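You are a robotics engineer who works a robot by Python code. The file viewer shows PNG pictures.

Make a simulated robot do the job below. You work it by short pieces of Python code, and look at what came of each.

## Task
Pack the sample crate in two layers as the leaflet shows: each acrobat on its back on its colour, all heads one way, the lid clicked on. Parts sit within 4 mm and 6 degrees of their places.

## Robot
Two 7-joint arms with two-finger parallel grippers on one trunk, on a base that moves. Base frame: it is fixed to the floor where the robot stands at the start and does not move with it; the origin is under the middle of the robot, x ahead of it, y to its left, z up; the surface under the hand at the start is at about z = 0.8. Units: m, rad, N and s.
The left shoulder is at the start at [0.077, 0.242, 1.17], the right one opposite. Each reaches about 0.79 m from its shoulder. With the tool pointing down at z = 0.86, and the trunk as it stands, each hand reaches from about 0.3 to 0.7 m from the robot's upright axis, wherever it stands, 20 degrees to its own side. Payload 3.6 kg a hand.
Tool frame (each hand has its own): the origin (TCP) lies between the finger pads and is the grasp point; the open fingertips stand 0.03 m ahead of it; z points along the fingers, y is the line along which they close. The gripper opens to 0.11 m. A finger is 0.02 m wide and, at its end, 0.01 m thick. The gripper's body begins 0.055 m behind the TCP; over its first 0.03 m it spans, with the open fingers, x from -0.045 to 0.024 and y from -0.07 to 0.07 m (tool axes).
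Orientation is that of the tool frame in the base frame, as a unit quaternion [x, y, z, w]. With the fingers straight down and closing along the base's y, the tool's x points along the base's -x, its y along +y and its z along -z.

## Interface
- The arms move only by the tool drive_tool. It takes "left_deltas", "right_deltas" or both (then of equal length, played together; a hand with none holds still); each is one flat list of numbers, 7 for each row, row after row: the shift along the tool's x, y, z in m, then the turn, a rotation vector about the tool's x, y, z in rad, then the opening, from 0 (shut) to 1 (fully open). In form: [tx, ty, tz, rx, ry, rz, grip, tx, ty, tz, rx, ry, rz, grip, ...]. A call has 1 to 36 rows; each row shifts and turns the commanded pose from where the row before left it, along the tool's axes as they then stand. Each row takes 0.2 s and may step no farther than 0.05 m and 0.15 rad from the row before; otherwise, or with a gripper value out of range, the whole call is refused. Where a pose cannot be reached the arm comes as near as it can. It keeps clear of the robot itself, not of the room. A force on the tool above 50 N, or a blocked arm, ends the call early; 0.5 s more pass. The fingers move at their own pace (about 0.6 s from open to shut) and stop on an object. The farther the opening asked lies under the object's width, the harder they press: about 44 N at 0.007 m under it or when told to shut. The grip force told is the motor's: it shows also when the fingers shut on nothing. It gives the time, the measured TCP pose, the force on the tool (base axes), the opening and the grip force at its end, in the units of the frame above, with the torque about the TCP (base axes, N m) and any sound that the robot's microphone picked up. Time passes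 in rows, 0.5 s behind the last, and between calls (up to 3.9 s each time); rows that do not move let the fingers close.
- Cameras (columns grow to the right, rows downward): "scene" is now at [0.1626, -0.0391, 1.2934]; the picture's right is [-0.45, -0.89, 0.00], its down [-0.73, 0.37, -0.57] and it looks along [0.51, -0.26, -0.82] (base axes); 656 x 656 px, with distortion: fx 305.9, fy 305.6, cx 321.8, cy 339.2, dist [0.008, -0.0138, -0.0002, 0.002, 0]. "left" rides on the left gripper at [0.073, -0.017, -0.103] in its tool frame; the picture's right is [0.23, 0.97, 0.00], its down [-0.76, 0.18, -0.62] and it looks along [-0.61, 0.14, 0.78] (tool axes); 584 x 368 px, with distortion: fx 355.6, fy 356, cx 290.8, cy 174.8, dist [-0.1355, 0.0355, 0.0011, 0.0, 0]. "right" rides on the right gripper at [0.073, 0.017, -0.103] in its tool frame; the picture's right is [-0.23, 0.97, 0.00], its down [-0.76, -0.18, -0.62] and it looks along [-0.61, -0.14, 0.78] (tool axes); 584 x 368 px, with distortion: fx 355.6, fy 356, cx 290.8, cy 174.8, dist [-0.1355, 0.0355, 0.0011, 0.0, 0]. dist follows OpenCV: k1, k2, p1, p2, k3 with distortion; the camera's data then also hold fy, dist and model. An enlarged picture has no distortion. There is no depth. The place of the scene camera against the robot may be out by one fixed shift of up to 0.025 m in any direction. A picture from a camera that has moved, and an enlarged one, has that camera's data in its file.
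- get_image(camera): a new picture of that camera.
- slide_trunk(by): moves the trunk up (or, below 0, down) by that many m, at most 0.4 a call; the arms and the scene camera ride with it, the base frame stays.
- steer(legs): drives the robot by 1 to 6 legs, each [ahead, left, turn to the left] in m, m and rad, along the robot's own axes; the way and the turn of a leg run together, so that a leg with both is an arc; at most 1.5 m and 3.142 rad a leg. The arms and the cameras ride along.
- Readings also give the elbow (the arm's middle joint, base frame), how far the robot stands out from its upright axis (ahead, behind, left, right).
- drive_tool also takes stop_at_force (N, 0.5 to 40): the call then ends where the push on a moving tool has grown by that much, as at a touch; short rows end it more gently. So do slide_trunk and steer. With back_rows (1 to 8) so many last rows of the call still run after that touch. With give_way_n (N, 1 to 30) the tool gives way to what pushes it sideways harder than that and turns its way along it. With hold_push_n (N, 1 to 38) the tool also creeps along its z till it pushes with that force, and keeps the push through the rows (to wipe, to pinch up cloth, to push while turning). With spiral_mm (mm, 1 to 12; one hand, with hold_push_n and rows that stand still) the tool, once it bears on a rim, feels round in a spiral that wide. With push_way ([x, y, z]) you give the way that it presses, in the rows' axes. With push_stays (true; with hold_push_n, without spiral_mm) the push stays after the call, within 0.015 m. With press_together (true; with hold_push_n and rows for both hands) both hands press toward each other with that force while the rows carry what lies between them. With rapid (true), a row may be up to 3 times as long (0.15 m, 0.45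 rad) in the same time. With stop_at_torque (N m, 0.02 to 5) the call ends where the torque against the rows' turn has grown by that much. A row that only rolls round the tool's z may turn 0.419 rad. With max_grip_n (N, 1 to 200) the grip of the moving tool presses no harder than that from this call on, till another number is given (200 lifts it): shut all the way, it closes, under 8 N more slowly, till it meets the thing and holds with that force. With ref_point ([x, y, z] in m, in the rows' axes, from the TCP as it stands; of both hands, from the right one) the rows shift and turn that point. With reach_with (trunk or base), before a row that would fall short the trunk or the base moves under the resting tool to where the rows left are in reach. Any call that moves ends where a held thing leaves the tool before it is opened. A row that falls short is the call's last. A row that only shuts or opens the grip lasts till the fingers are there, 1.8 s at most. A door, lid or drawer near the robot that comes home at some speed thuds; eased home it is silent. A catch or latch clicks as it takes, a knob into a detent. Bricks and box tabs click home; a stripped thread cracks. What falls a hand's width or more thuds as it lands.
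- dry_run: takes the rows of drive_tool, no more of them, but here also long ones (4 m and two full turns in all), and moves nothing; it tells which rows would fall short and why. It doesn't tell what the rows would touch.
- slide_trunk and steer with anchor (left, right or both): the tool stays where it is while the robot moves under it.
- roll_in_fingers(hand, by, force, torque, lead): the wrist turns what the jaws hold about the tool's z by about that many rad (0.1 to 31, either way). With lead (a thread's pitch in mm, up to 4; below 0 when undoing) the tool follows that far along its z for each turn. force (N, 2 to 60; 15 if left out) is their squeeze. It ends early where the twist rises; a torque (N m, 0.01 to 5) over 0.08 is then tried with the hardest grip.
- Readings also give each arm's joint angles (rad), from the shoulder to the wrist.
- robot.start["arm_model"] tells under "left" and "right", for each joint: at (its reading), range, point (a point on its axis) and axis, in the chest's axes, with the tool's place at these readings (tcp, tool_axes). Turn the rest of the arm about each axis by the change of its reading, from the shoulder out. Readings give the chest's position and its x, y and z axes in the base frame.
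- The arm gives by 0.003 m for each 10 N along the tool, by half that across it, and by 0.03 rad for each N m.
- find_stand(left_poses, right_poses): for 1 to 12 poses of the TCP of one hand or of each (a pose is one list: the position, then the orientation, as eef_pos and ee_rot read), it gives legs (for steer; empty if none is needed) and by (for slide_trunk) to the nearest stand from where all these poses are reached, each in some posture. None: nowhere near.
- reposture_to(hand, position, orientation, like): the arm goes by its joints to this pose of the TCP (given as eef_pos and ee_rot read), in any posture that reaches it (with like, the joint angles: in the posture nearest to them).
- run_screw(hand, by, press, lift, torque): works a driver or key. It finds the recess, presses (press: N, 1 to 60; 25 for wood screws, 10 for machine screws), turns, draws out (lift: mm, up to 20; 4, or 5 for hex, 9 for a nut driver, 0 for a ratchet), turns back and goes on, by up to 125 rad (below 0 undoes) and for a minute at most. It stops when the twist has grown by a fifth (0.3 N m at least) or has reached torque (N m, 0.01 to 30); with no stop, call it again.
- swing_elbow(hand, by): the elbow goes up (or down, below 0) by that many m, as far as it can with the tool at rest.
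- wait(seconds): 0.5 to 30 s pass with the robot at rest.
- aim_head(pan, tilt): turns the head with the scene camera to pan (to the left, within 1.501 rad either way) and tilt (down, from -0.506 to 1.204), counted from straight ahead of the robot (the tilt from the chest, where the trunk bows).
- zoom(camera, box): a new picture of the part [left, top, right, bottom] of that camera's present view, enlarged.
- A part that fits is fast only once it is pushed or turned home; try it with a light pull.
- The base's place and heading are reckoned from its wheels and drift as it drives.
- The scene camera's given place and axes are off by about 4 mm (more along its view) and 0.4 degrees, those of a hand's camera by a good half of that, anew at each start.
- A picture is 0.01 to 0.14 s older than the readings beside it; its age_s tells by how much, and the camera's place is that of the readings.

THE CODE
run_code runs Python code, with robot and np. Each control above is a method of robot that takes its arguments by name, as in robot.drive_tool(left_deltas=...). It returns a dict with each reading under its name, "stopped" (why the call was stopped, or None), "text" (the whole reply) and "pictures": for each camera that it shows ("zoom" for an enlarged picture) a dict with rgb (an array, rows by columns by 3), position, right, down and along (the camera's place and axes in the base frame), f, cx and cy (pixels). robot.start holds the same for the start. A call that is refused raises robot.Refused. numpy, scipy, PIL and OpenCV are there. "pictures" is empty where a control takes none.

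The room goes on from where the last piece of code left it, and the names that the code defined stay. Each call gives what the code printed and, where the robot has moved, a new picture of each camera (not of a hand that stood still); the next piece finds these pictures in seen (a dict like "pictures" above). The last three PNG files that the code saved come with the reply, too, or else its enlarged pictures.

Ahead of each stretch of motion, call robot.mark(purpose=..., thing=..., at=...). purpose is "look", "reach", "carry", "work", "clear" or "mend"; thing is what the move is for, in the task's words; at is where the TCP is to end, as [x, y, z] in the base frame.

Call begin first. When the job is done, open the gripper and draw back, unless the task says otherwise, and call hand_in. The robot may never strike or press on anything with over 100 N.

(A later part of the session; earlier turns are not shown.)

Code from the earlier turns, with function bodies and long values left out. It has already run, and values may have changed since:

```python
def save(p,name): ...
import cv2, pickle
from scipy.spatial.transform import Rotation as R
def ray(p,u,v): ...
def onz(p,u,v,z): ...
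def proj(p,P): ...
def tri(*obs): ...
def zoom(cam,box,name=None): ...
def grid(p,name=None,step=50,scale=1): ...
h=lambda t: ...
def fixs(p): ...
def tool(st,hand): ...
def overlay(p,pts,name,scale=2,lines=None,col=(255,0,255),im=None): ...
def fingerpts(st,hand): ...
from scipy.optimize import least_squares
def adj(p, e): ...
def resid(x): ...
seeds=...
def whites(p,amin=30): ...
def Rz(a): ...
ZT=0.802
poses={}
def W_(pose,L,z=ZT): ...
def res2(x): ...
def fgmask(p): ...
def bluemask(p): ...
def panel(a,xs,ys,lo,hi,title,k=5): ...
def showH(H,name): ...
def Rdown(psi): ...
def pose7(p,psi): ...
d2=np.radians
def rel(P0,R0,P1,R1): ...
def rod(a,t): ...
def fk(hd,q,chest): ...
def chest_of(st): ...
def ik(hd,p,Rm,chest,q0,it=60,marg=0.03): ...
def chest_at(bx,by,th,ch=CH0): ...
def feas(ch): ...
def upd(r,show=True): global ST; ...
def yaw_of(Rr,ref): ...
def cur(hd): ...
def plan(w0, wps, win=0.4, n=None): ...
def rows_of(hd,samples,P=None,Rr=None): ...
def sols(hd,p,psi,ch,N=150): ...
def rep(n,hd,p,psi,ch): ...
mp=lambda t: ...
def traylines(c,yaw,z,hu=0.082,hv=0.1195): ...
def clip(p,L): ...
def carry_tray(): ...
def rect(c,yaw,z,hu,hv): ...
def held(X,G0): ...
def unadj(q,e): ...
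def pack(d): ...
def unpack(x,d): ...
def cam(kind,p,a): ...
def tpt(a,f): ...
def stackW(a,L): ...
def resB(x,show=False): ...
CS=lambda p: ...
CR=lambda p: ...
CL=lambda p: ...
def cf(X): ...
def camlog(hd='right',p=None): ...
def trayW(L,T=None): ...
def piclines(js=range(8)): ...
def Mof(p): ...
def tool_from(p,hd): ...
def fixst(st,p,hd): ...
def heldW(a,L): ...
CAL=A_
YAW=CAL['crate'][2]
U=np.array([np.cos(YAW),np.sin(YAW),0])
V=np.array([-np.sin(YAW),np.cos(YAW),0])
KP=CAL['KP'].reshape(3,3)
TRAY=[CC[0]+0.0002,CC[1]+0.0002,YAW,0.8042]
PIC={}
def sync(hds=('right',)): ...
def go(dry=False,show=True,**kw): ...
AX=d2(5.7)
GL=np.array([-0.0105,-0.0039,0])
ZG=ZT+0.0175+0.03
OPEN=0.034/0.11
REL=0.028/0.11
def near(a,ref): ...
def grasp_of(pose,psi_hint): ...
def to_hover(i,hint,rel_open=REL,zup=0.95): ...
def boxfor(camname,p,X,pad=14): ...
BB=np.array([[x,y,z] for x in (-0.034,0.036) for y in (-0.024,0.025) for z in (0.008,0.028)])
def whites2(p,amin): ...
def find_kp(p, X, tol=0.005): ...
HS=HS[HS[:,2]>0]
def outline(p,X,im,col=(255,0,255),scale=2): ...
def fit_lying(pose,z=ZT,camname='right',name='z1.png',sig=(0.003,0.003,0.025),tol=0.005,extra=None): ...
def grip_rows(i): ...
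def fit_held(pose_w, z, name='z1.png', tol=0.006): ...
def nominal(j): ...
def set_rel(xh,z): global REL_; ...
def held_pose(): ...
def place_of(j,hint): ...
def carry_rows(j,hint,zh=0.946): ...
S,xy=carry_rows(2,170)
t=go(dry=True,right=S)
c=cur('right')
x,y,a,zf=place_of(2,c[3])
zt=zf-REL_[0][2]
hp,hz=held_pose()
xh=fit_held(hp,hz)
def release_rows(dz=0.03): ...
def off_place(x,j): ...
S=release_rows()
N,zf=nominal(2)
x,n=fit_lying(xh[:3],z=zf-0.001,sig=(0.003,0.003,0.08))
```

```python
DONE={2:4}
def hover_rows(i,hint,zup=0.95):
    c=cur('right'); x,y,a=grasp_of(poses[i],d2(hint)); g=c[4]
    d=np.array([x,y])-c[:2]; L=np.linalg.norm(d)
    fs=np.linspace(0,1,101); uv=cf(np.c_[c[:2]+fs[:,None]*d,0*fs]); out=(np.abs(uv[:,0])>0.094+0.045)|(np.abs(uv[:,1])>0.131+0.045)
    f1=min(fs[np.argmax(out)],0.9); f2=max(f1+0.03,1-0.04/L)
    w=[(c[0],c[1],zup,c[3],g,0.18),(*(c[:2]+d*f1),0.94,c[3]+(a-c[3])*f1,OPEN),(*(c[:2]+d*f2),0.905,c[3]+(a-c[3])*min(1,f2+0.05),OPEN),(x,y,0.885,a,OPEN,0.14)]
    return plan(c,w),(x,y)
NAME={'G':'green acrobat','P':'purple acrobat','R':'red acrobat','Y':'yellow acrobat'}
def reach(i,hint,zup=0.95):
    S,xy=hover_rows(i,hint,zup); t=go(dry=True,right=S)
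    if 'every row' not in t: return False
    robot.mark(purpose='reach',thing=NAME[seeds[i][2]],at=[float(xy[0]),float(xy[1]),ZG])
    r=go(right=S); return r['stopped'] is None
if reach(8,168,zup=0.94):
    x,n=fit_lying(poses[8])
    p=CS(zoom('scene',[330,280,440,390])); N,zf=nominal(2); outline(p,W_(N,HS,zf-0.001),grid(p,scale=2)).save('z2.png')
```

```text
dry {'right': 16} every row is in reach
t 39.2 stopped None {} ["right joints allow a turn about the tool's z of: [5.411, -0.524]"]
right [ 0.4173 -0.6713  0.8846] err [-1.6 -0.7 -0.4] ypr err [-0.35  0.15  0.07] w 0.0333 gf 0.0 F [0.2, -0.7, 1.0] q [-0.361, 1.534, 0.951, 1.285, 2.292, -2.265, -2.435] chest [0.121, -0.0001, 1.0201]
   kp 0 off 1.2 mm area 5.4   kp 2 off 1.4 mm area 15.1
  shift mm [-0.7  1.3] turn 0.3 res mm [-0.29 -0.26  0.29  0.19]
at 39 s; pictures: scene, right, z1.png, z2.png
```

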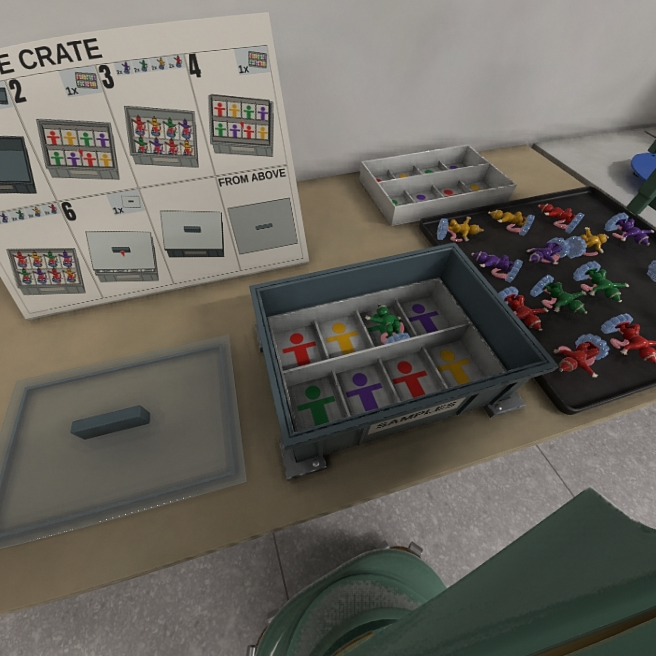

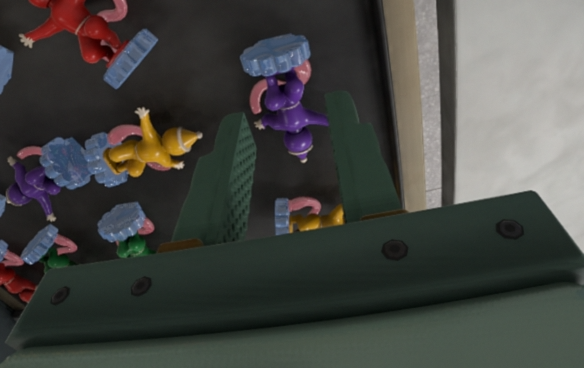

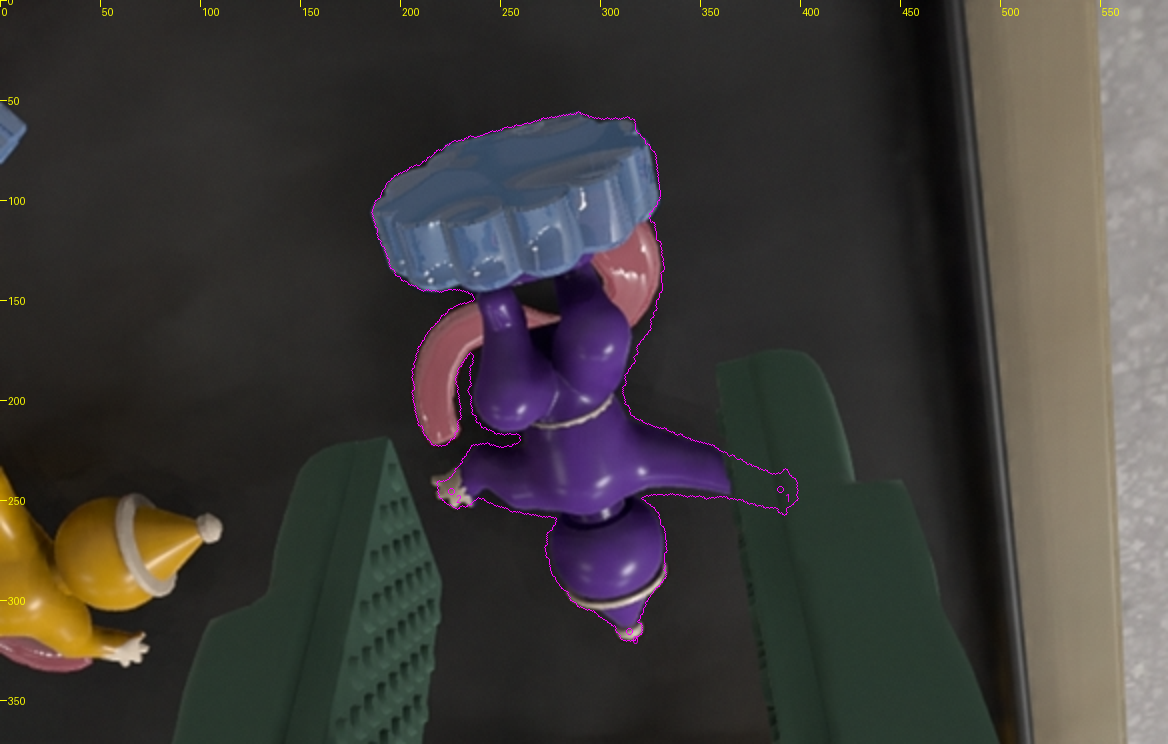

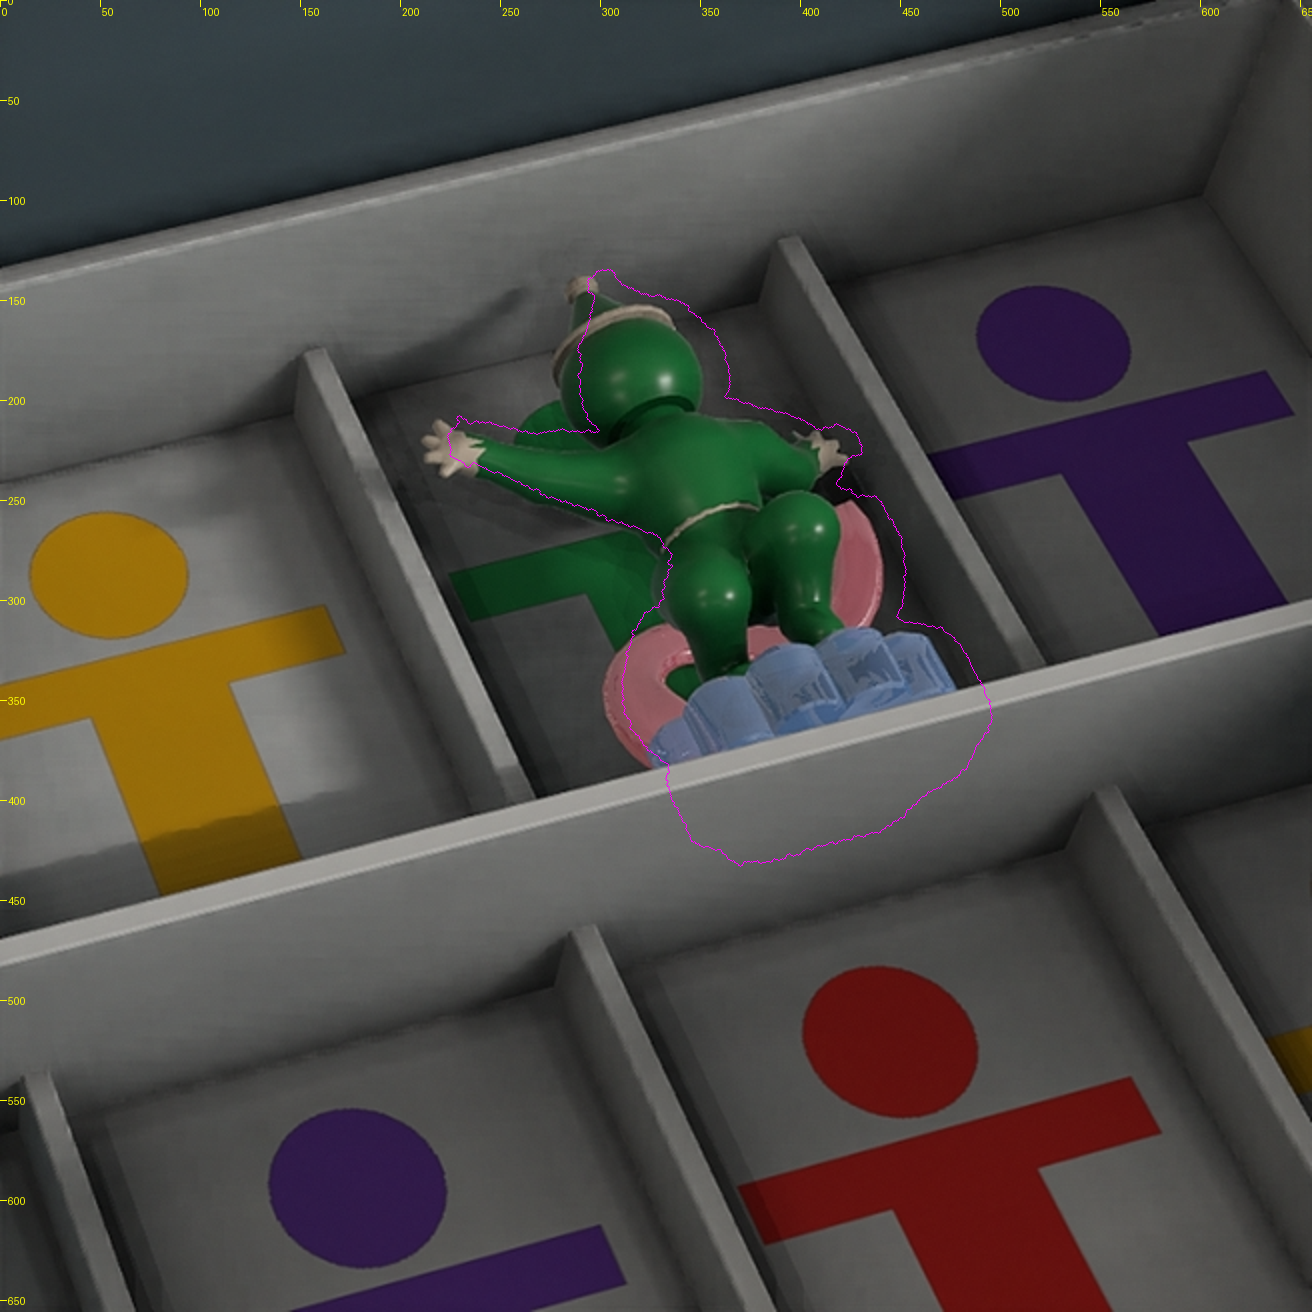

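```python
poses[8]=x
from scipy.ndimage import map_coordinates, gaussian_filter
def edge_obs(p,segs,rng_mm=2.0,step=0.003,thr=2.0):
    # segs: (A,B,sign) base-frame segments; finds the strongest edge across each
    g=gaussian_filter(p['rgb'].astype(float),(1,1,0)); out=[]; Ht,Wd=g.shape[:2]
    for si,(A,B) in enumerate(segs):
        n=max(2,int(np.linalg.norm(B-A)/step))
        for t in (np.arange(n)+0.5)/n:
            X=A+(B-A)*t; uv=proj(p,[X,X+(B-A)*0.01]); d=uv[1]-uv[0]; d/=np.linalg.norm(d); nn=np.array([-d[1],d[0]])
            dep=(X-p['position'])@np.array(p['along'])
            if dep<0.05 or dep/np.linalg.norm(X-p['position'])<0.65: continue
            sc=p['f']/dep; Lr=rng_mm*1e-3*sc; s=np.arange(-Lr,Lr+.01,0.5); pts=uv[0]+s[:,None]*nn
            if pts.min()<2 or pts[:,0].max()>Wd-3 or pts[:,1].max()>Ht-3: continue
            prof=np.stack([map_coordinates(g[...,c],[pts[:,1],pts[:,0]],order=1) for c in range(3)],1)
            sat=(prof.max(1)-prof.min(1))/prof.max(1)
            gr=np.abs(np.gradient(sat))*200; k=int(np.argmax(gr))
            if gr[k]>thr and 1<k<len(s)-2 and min(sat[0],sat[-1])<0.15 and max(sat[0],sat[-1])>0.3: out.append((si,t,pts[k],nn,sc))
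    return out
def fit_tray(p,js,T=None,rng_mm=2.0):
    T=np.array(T if T is not None else TRAY,float); segs=[]
    for l in piclines(js):
        if len(l)>20: l=l[::2]
        segs+=[(l[k],l[k+1]) for k in range(len(l)-1)]
    ob=edge_obs(p,[(trayW(a,T)[0],trayW(b,T)[0]) for a,b in segs],rng_mm)
    if len(ob)<15: print('  tray: too few edges',len(ob)); return T
    Ls=np.array([segs[si][0]+(segs[si][1]-segs[si][0])*t for si,t,_,_2,_3 in ob]); pt=np.array([o[2] for o in ob]); nn=np.array([o[3] for o in ob]); sc=np.array([o[4] for o in ob])
    f=lambda x:np.concatenate([((proj(p,trayW(Ls,[*x,T[3]]))-pt)*nn).sum(1)/sc/0.0002,[(x[2]-T[2])/0.01]])
    so=least_squares(f,T[:3],loss='cauchy',x_scale=0.001); d=so.x-T[:3]
    print('  tray shift (u,v) mm',(np.array([d[:2]@U[:2],d[:2]@V[:2]])*1000).round(2),'deg',np.degrees(d[2]).round(2),'n',len(ob),'inl',int((np.abs(so.fun)<1.5).sum()))
    return np.array([*so.x,T[3]])
p=CS(zoom('scene',[270,275,490,440])); T_=fit_tray(p,[0,1,3,4,5,6,7])
N,zf=nominal(2); xg,n=fit_lying(N+[0.0003,0.002,0],z=zf-0.001,camname='scene',sig=(0.003,0.003,0.08),extra=[trayW(l) for l in piclines()]); off_place(xg,2)
```

```text
tray shift (u,v) mm [0.5  0.37] deg 0.16 n 421 inl 384
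   kp 0 off 0.5 mm area 7.1   kp 1 off 0.2 mm area 25.3
  shift mm [0.1 0. ] turn 0.6 res mm [ 0.01 -0.   -0.01  0.  ]
  cell 2 off place (u,v) mm [0.  2.1] deg 0.6
at 39 s; pictures: z1.png
```

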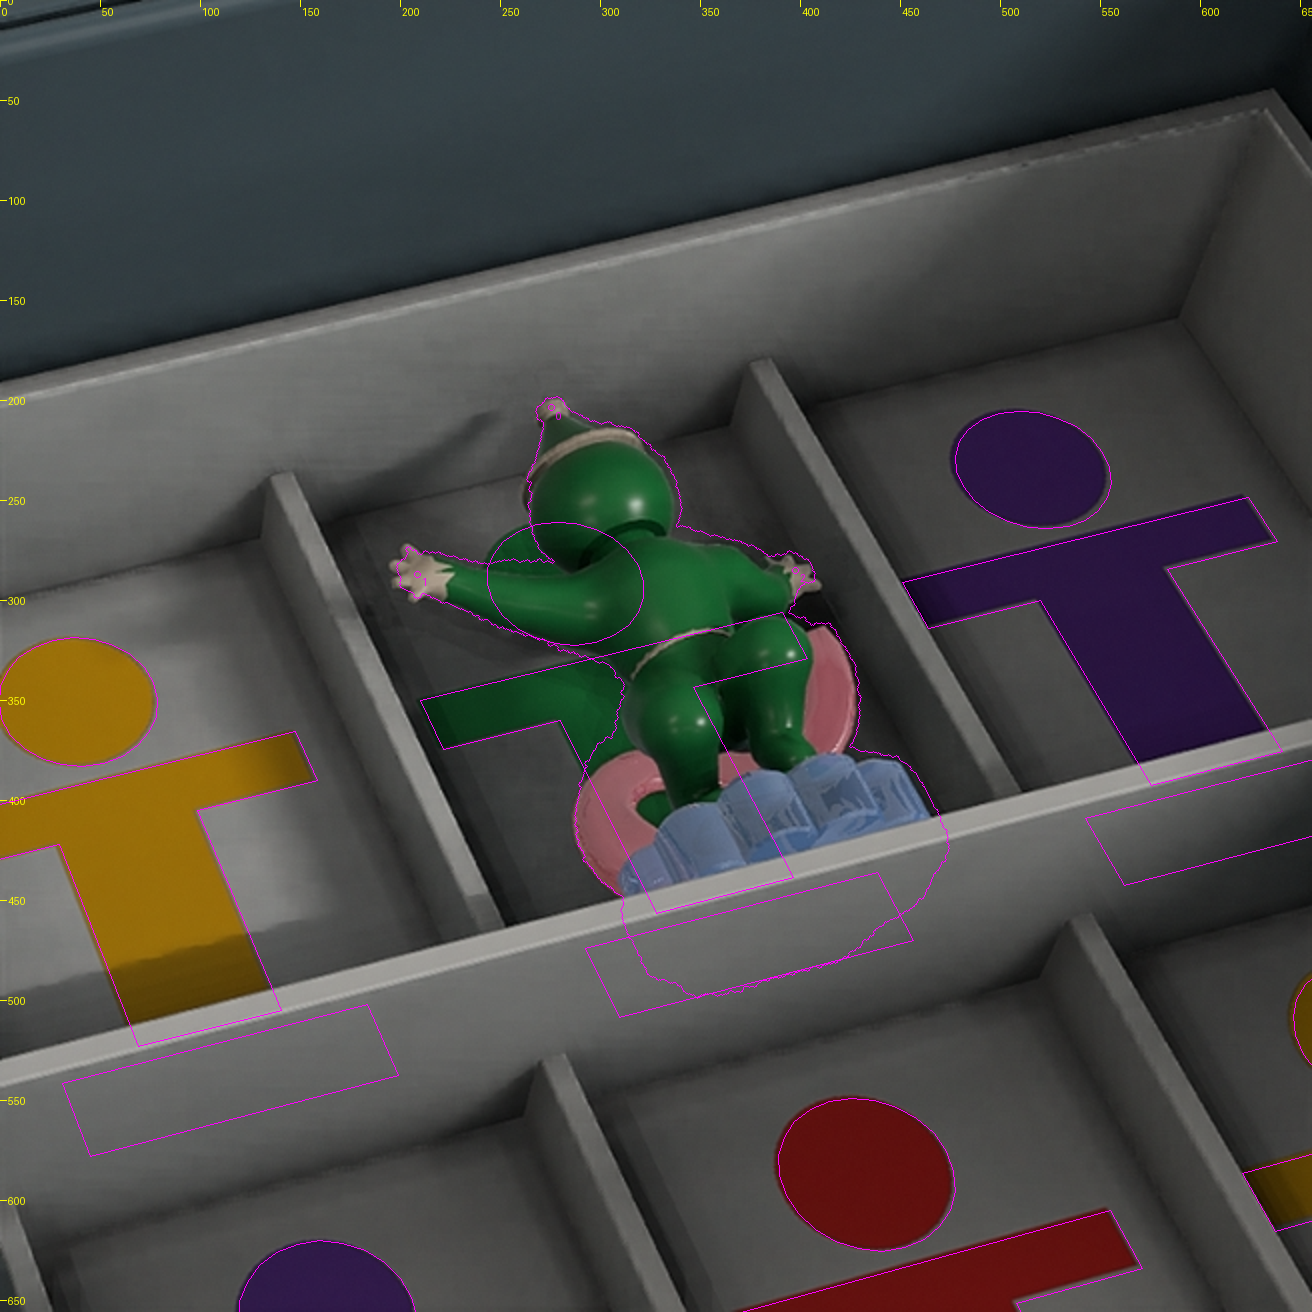

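```python
TRAY=[T_[0]-0.0002,T_[1]-0.0001,YAW+d2(0.12),0.8042]
def grip(i):
    S=grip_rows(i); robot.mark(purpose='reach',thing=NAME[seeds[i][2]],at=[float(a) for a in S[-1][:3]])
    return go(right=S,max_grip_n=12)
r=grip(8); xh=fit_held(poses[8],ZT)
```

```text
t 41.9 stopped None {} ["right joints allow a turn about the tool's z of: [5.411, -0.524]"]
right [ 0.4185 -0.6679  0.8499] err [0.2 1.4 0.4] ypr err [ 0.17 -0.31 -0.12] w 0.02 gf 11.8 F [0.2, 0.6, 0.4] q [-0.382, 1.503, 0.881, 1.323, 2.203, -2.11, -2.524] chest [0.1211, -0.0001, 1.0201]
   kp 0 off 1.0 mm area 5.5
  shift mm [-0.5  0.4  0.1] yaw,roll,pitch [-0.6  0.  -0.6] res mm [ 0.   -0.01]
at 42 s; pictures: scene, right, z1.png
```

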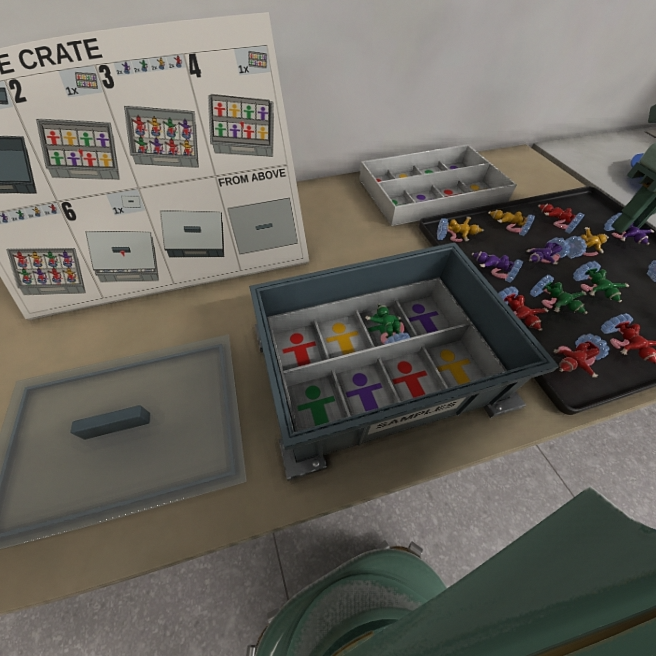

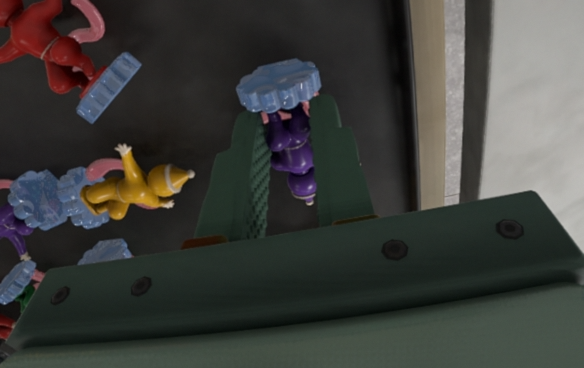

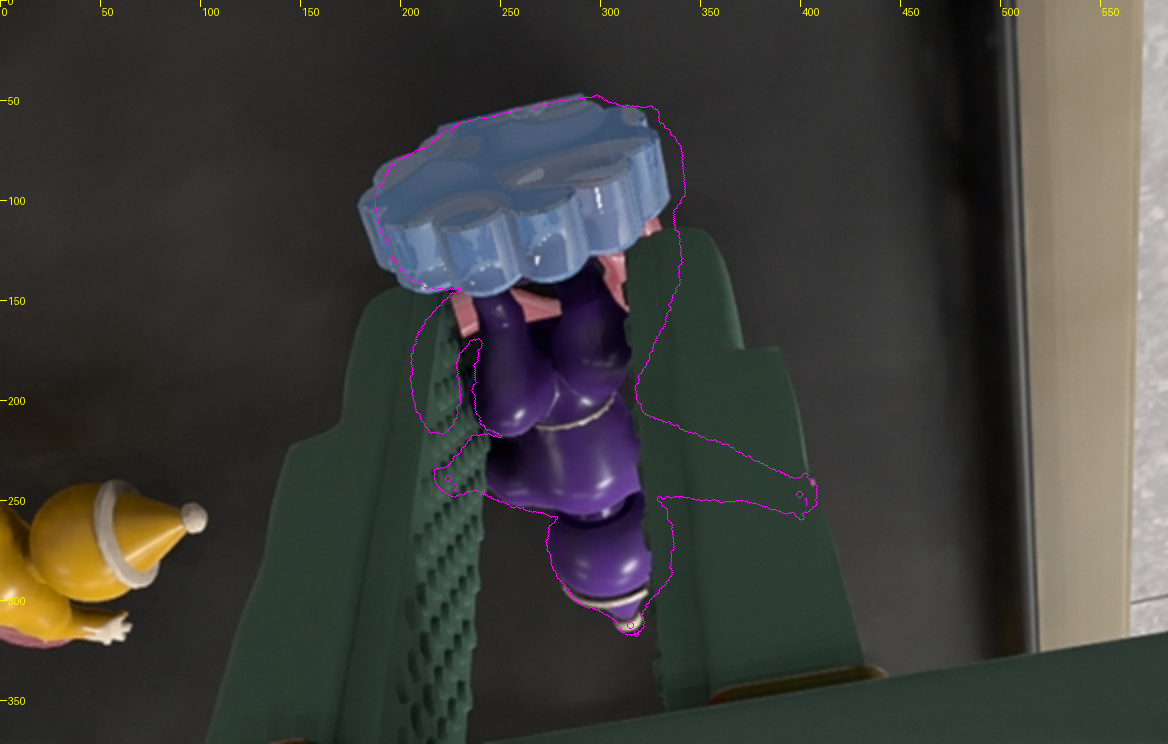

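```python
tx=HS[:,0]*np.cos(AX)+HS[:,1]*np.sin(AX); BS=HS[(tx<-0.0252)&(HS[:,2]>0.001)&(HS[:,2]<0.0335)]
from scipy.spatial import ConvexHull
BS=BS[ConvexHull(BS).vertices]
def polycen(uv):
    hl=cv2.convexHull(uv.astype(np.float32))[:,0].astype(float); x,y=hl.T; x2,y2=np.roll(x,-1),np.roll(y,-1); cr=x*y2-x2*y; A=cr.sum()/2
    return np.array([((x+x2)*cr).sum(),((y+y2)*cr).sum()])/(6*A),abs(A)
def find_base(p,X):
    c0,A0=polycen(proj(p,X)); rgb=cv2.GaussianBlur(p['rgb'],(0,0),0.8).astype(float)
    m=((rgb[...,2]>rgb[...,0]*1.1+3)&(rgb[...,1]>rgb[...,0]*1.02)&(rgb[...,2]>rgb[...,1]*1.06)&(rgb[...,2]>60)).astype(np.uint8)
    m=cv2.morphologyEx(m,cv2.MORPH_OPEN,np.ones((3,3),np.uint8)); m=cv2.morphologyEx(m,cv2.MORPH_CLOSE,np.ones((5,5),np.uint8))
    n,lab,stt,cen=cv2.connectedComponentsWithStats(m); best=None
    for k in range(1,n):
        if stt[k,4]<0.5*A0: continue
        c,A=polycen(np.argwhere(lab==k)[:,::-1]); d=np.linalg.norm(c-c0)
        if 0.8<A/A0<1.15 and d<0.4*np.sqrt(A0) and (best is None or d<best[0]): best=(d,c,A/A0)
    if best: print('   base area ratio %.2f'%best[2]); return best[1]
def caseA(pose): return np.cos(cur('right')[3]-pose[2])>0
def fit_held(pose_w,z,name='z1.png',tol=0.005,base=True,sig=(0.002,0.002,0.08,0.0005,0.02,0.02),extra=None):
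    b0=CR(PIC['right']); p=CR(zoom('right',boxfor('right',b0,W_(pose_w,BB,z))))
    kp=find_kp(p,W_(pose_w,KP,z),tol); sc=p['f']/np.linalg.norm(W_(pose_w,KP,z)[0]-p['position'])
    bc=find_base(p,W_(pose_w,BS,z)) if base and caseA(pose_w) else None
    def TW(x,L): return W_(x[:3],R.from_rotvec([x[4],x[5],0]).apply(L-GL-[0,0,0.023])+GL+[0,0,0.023],z+x[3])
    x0=np.array([*pose_w,0,0,0]); sg=0.0004 if caseA(pose_w) else 0.0002
    def f(x):
        r=[(proj(p,TW(x,KP[k][None]))[0]-kp[k])/sc/sg for k in kp]
        if bc is not None: r.append((polycen(proj(p,TW(x,BS)))[0]-bc)/sc/0.0003)
        return np.concatenate(r+[(x-x0)/sig])
    so=least_squares(f,x0,x_scale=0.001,diff_step=None,method='lm') if False else least_squares(lambda y:f(x0+y*1e-3),np.zeros(6),diff_step=None,jac='3-point')
    x=x0+so.x*1e-3
    print('  shift mm',((x-x0)[[0,1,3]]*1000).round(1),'yaw,roll,pitch',np.degrees((x-x0)[[2,4,5]]).round(1),'res',(so.fun[:-6]).round(1))
    if name: outline(p,TW(x,HS),overlay(p,TW(x,KP),None,lines=extra)).save(name)
    return x
def polycen(uv):
    uv=np.asarray(uv,float); hl=uv[ConvexHull(uv).vertices]; x,y=hl.T; x2,y2=np.roll(x,-1),np.roll(y,-1); cr=x*y2-x2*y; A=cr.sum()/2
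    return np.array([((x+x2)*cr).sum(),((y+y2)*cr).sum()])/(6*A),abs(A)
xh=fit_held(poses[8],ZT); set_rel(xh,ZT); print(REL_,np.degrees(REL_[1]))
S,xy=carry_rows(3,-10); t=go(dry=True,right=S)
```

```text
kp 0 off 1.0 mm area 5.4
   base area ratio 1.05
  shift mm [-0.3  1.2  0.1] yaw,roll,pitch [ 0.8 -0.  -0.4] res [ 0.  -0.2  0.1  0. ]
(array([ 0.0113,  0.0031, -0.0479]), np.float64(-0.08907863655284265)) -5.103829919257668
dry {'right': 27} every row is in reach
at 42 s; pictures: scene, z1.png
```

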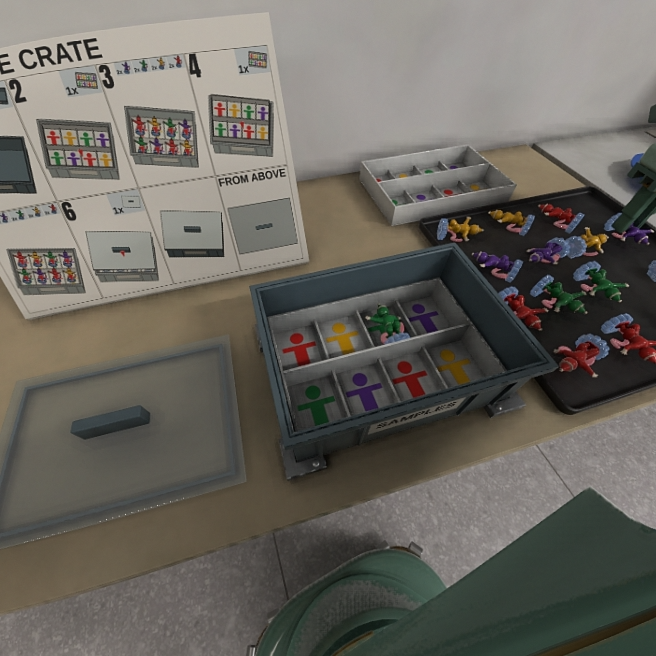

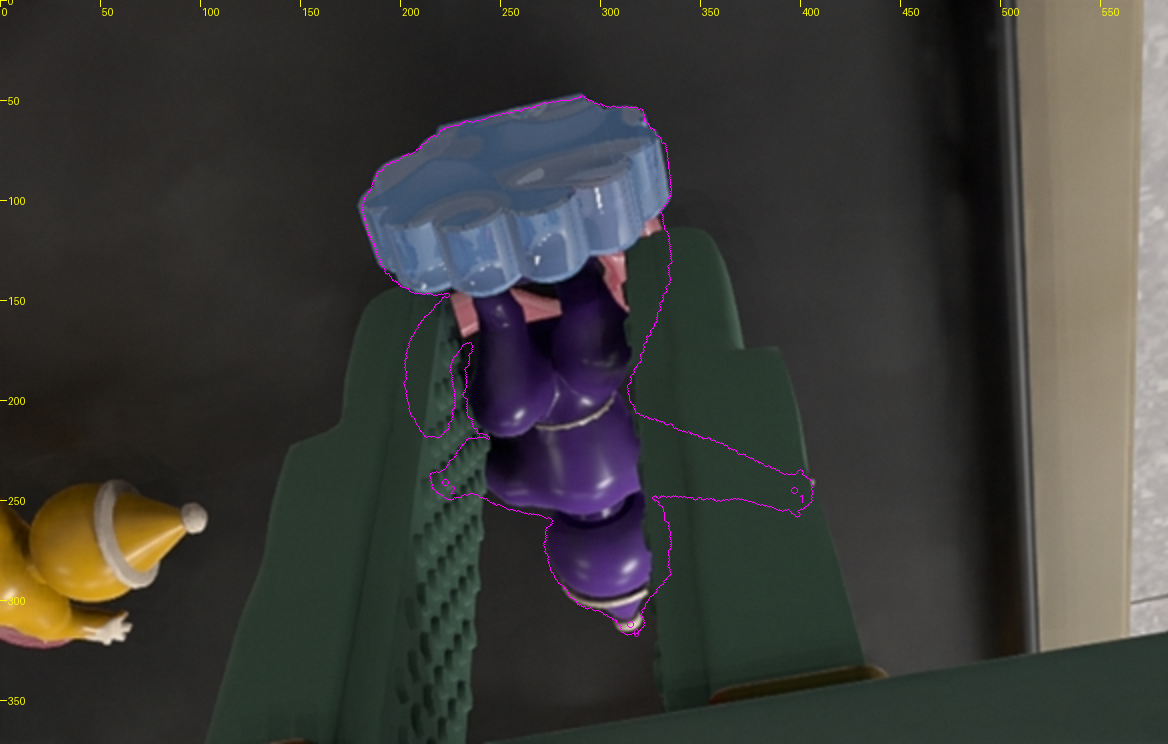

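```python
def carry(i,j,hint,zh=0.946):
    S,xy=carry_rows(j,hint,zh); t=go(dry=True,right=S)
    if 'every row' not in t: return False
    robot.mark(purpose='carry',thing=NAME[seeds[i][2]],at=[float(xy[0]),float(xy[1]),float(nominal(j)[1]-REL_[0][2])])
    r=go(right=S); return r['stopped'] is None
def look_cell():
    global TLOC
    hp,hz=held_pose(); x=fit_held(hp,hz,base=False,sig=(0.001,0.001,0.02,0.0005,0.02,0.02),extra=clip(CR(PIC['right']),[trayW(l) for l in piclines()]))
    p=CR(zoom('right',[40,0,540,300])); TLOC=fit_tray(p,[j for j in range(8) if j not in DONE]); return x,hz
if carry(8,3,-10):
    xh2,hz=look_cell()
```

```text
dry {'right': 27} every row is in reach
t 47.6 stopped None {} ["right joints allow a turn about the tool's z of: [1.745, -5.411]"]
right [ 0.4035 -0.2609  0.9473] err [-0.3 -1.5  1.3] ypr err [ 0.11  0.08 -0.14] w 0.02 gf 11.4 F [-0.3, -0.8, 0.1] q [-0.433, 2.026, 1.162, 2.327, 2.658, -1.932, 1.953] chest [0.1211, 0.0001, 1.0199]

  shift mm [0. 0. 0.] yaw,roll,pitch [0. 0. 0.] res []
  tray shift (u,v) mm [ 0.11 -1.22] deg 0.2 n 64 inl 50
at 48 s; pictures: scene, right, z1.png
```

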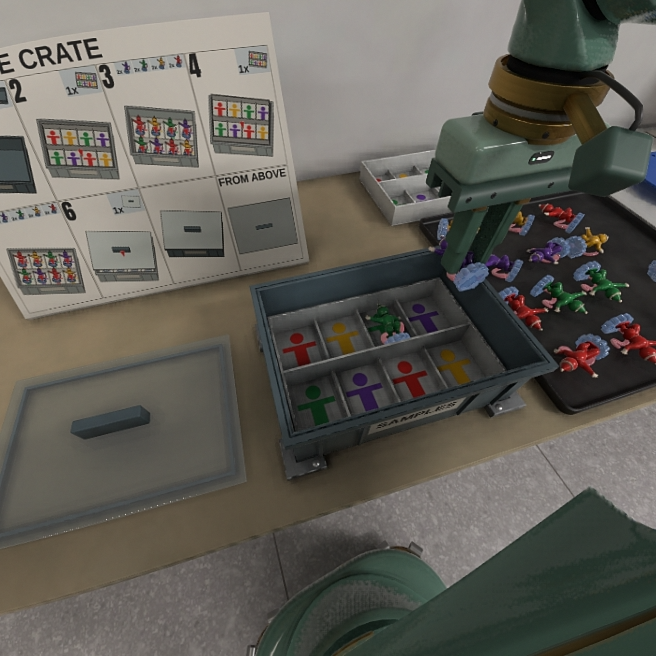

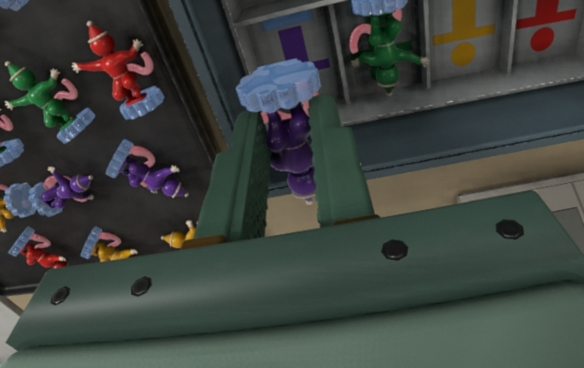

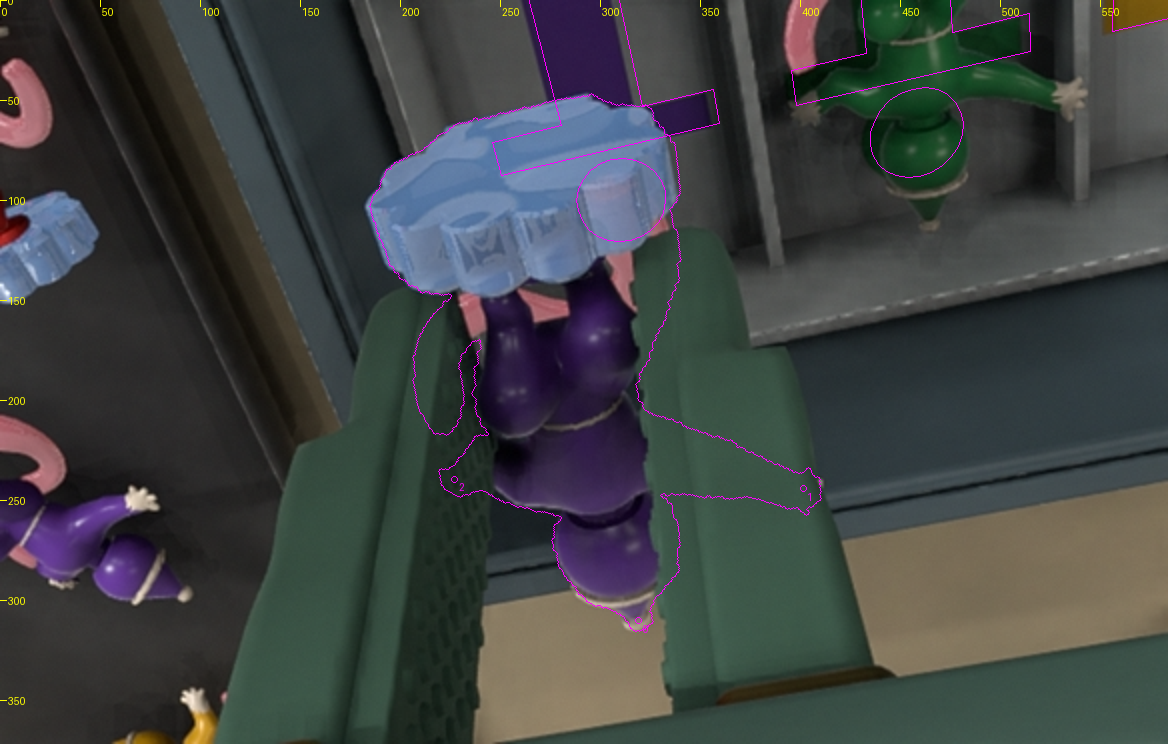

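```python
def set_down(i,j):
    global TRAY
    T0=list(TRAY); TRAY=list(0.7*np.array(TLOC)+0.3*np.array(T0))
    c=cur('right'); x,y,a,zf=place_of(j,c[3]); zt=zf-0.0008-REL_[0][2]; TRAY=T0
    print('  correction mm',((np.array([x,y])-c[:2])*1000).round(1))
    S=plan(c,[(x,y,c[2]-0.012,a,0,0.06),(x,y,zt+0.01,a,0,0.10),(x,y,zt,a,0,0.03)],win=0.3)
    robot.mark(purpose='carry',thing=NAME[seeds[i][2]],at=[float(x),float(y),float(zt)])
    r=go(right=S)
    return r['stopped'] is None and np.linalg.norm(r['right_wrist_force'])<7
def let_go(i,j):
    hp,hz=held_pose(); off_place(hp,j)
    S=release_rows(); robot.mark(purpose='clear',thing=NAME[seeds[i][2]],at=[float(a) for a in S[-1][:3]])
    r=go(right=S); DONE[j]=i
    N,zf=nominal(j); x,n=fit_lying(hp,z=zf-0.001,sig=(0.003,0.003,0.03)); off_place(x,j); PLACED[j]=x
PLACED={2:xg}
if set_down(8,3): let_go(8,3)
```

```text
correction mm [0.4 0.7]
t 49.7 stopped None {} ["right joints allow a turn about the tool's z of: [1.571, -5.061]"]
right [ 0.404  -0.2597  0.8538] err [0.1 0.6 0. ] ypr err [0.14 0.01 0.42] w 0.02 gf 11.0 F [0.4, 0.6, -0.5] q [-0.698, 1.986, 1.096, 2.421, 2.246, -1.709, 1.909] chest [0.1198, 0.0004, 1.0215]
  cell 3 off place (u,v) mm [ 0.2 -0.2] deg 0.3
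t 50.8 stopped None {} ["right joints allow a turn about the tool's z of: [1.745, -5.061]"]
right [ 0.4047 -0.261   0.8841] err [ 0.8 -1.3  0.3] ypr err [-0.06  0.13 -0.11] w 0.0276 gf 0.1 F [0.6, -0.4, -0.3] q [-0.637, 1.997, 1.14, 2.398, 2.381, -1.789, 1.93] chest [0.1197, 0.0006, 1.0237]
   kp 0 off 1.2 mm area 5.1
  shift mm [ 0.5 -1.1] turn -0.2 res mm [ 0.01 -0.01]
  cell 3 off place (u,v) mm [ 1.  -1.1] deg 0.1
at 51 s; pictures: scene, right, z1.png
```

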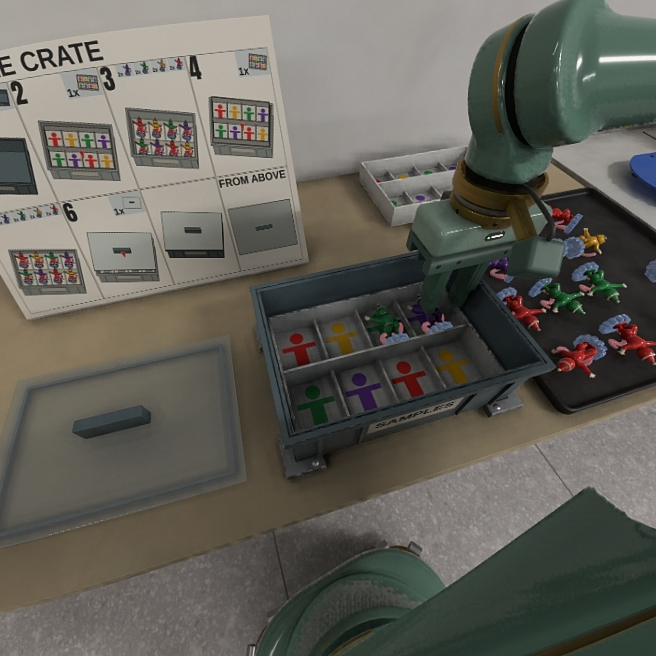

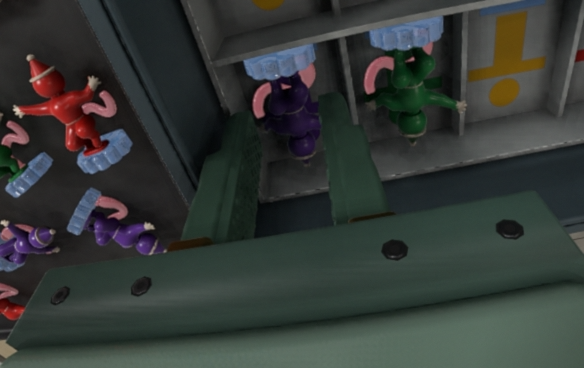

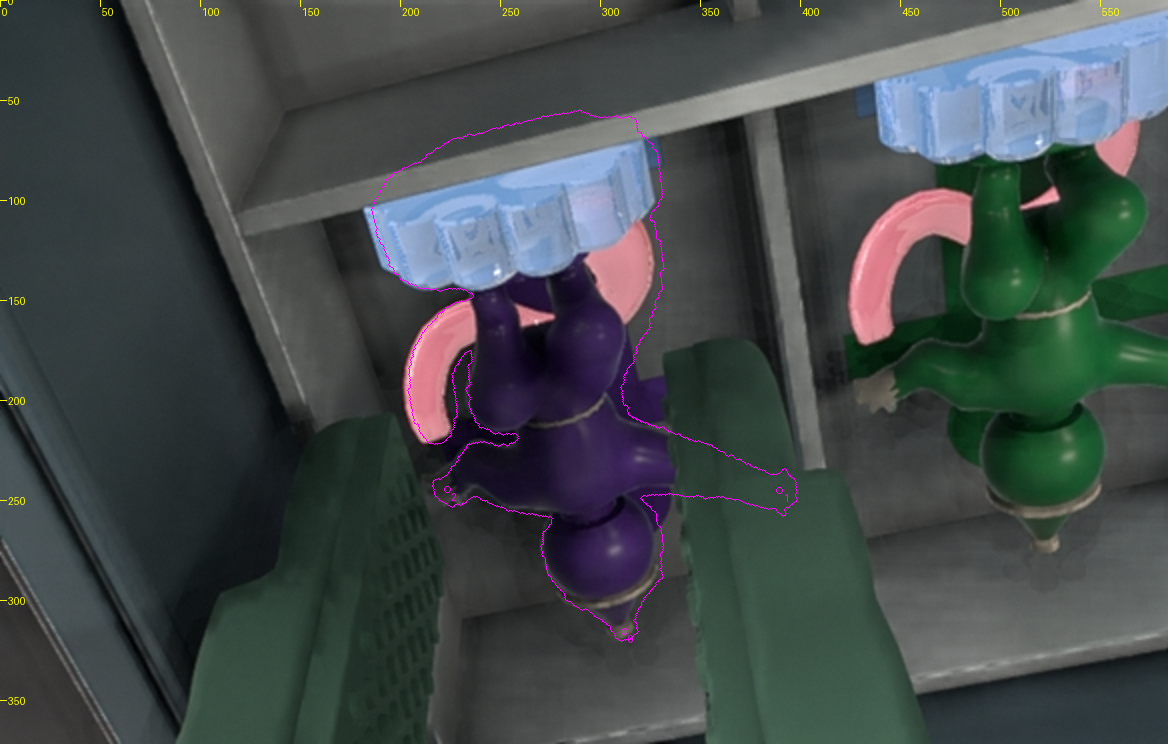

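```python
def check(js,name='z2.png'):
    global TRAY
    p=CS(zoom('scene',boxfor('scene',CS(robot.get_image(camera='scene')['pictures']['scene']),rect(TRAY,TRAY[2],TRAY[3]+0.02,0.085,0.125),pad=8)))
    T=fit_tray(p,[j for j in range(8) if j not in DONE]); T0=list(TRAY); TRAY=list(T)
    for j in js:
        N,zf=nominal(j); x,n=fit_lying(N,z=zf-0.001,camname='scene',sig=(0.004,0.004,0.05),name=name,extra=[trayW(l) for l in piclines([k for k in range(8) if k not in DONE])]); off_place(x,j)
    TRAY=T0
def look_pick(i):
    x=fit_held(poses[i],ZT,sig=(0.003,0.003,0.02,0.0003,0.003,0.003)); poses[i]=x[:3]
if reach(3,18):
    look_pick(3); check([3])
```

```text
dry {'right': 13} every row is in reach
t 54.0 stopped None {} ["right joints allow a turn about the tool's z of: [2.618, -3.316]"]
right [ 0.4828 -0.6027  0.8866] err [-1.9 -0.8  1.6] ypr err [-0.37 -0.09 -0.21] w 0.0366 gf 0.0 F [0.1, 0.0, 0.4] q [-0.538, 1.696, 0.99, 1.386, 2.332, -2.082, 0.326] chest [0.1223, 0.0009, 1.0175]
   kp 0 off 0.9 mm area 7.6   kp 2 off 1.5 mm area 19.0
   base area ratio 1.07
  shift mm [ 0.2 -1.1  0.1] yaw,roll,pitch [ 0. -0. -0.] res [-0.9 -1.1  1.   0.4 -0.   0.3]
  tray shift (u,v) mm [0.26 0.01] deg 0.05 n 356 inl 296
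   kp 0 off 1.0 mm area 4.7   kp 1 off 0.6 mm area 26.6
  shift mm [-0.   0.5] turn 0.8 res mm [ 0.05 -0.1  -0.05  0.09]
  cell 3 off place (u,v) mm [-0.1  0.5] deg 0.8
at 54 s; pictures: scene, right, z1.png, z2.png
```

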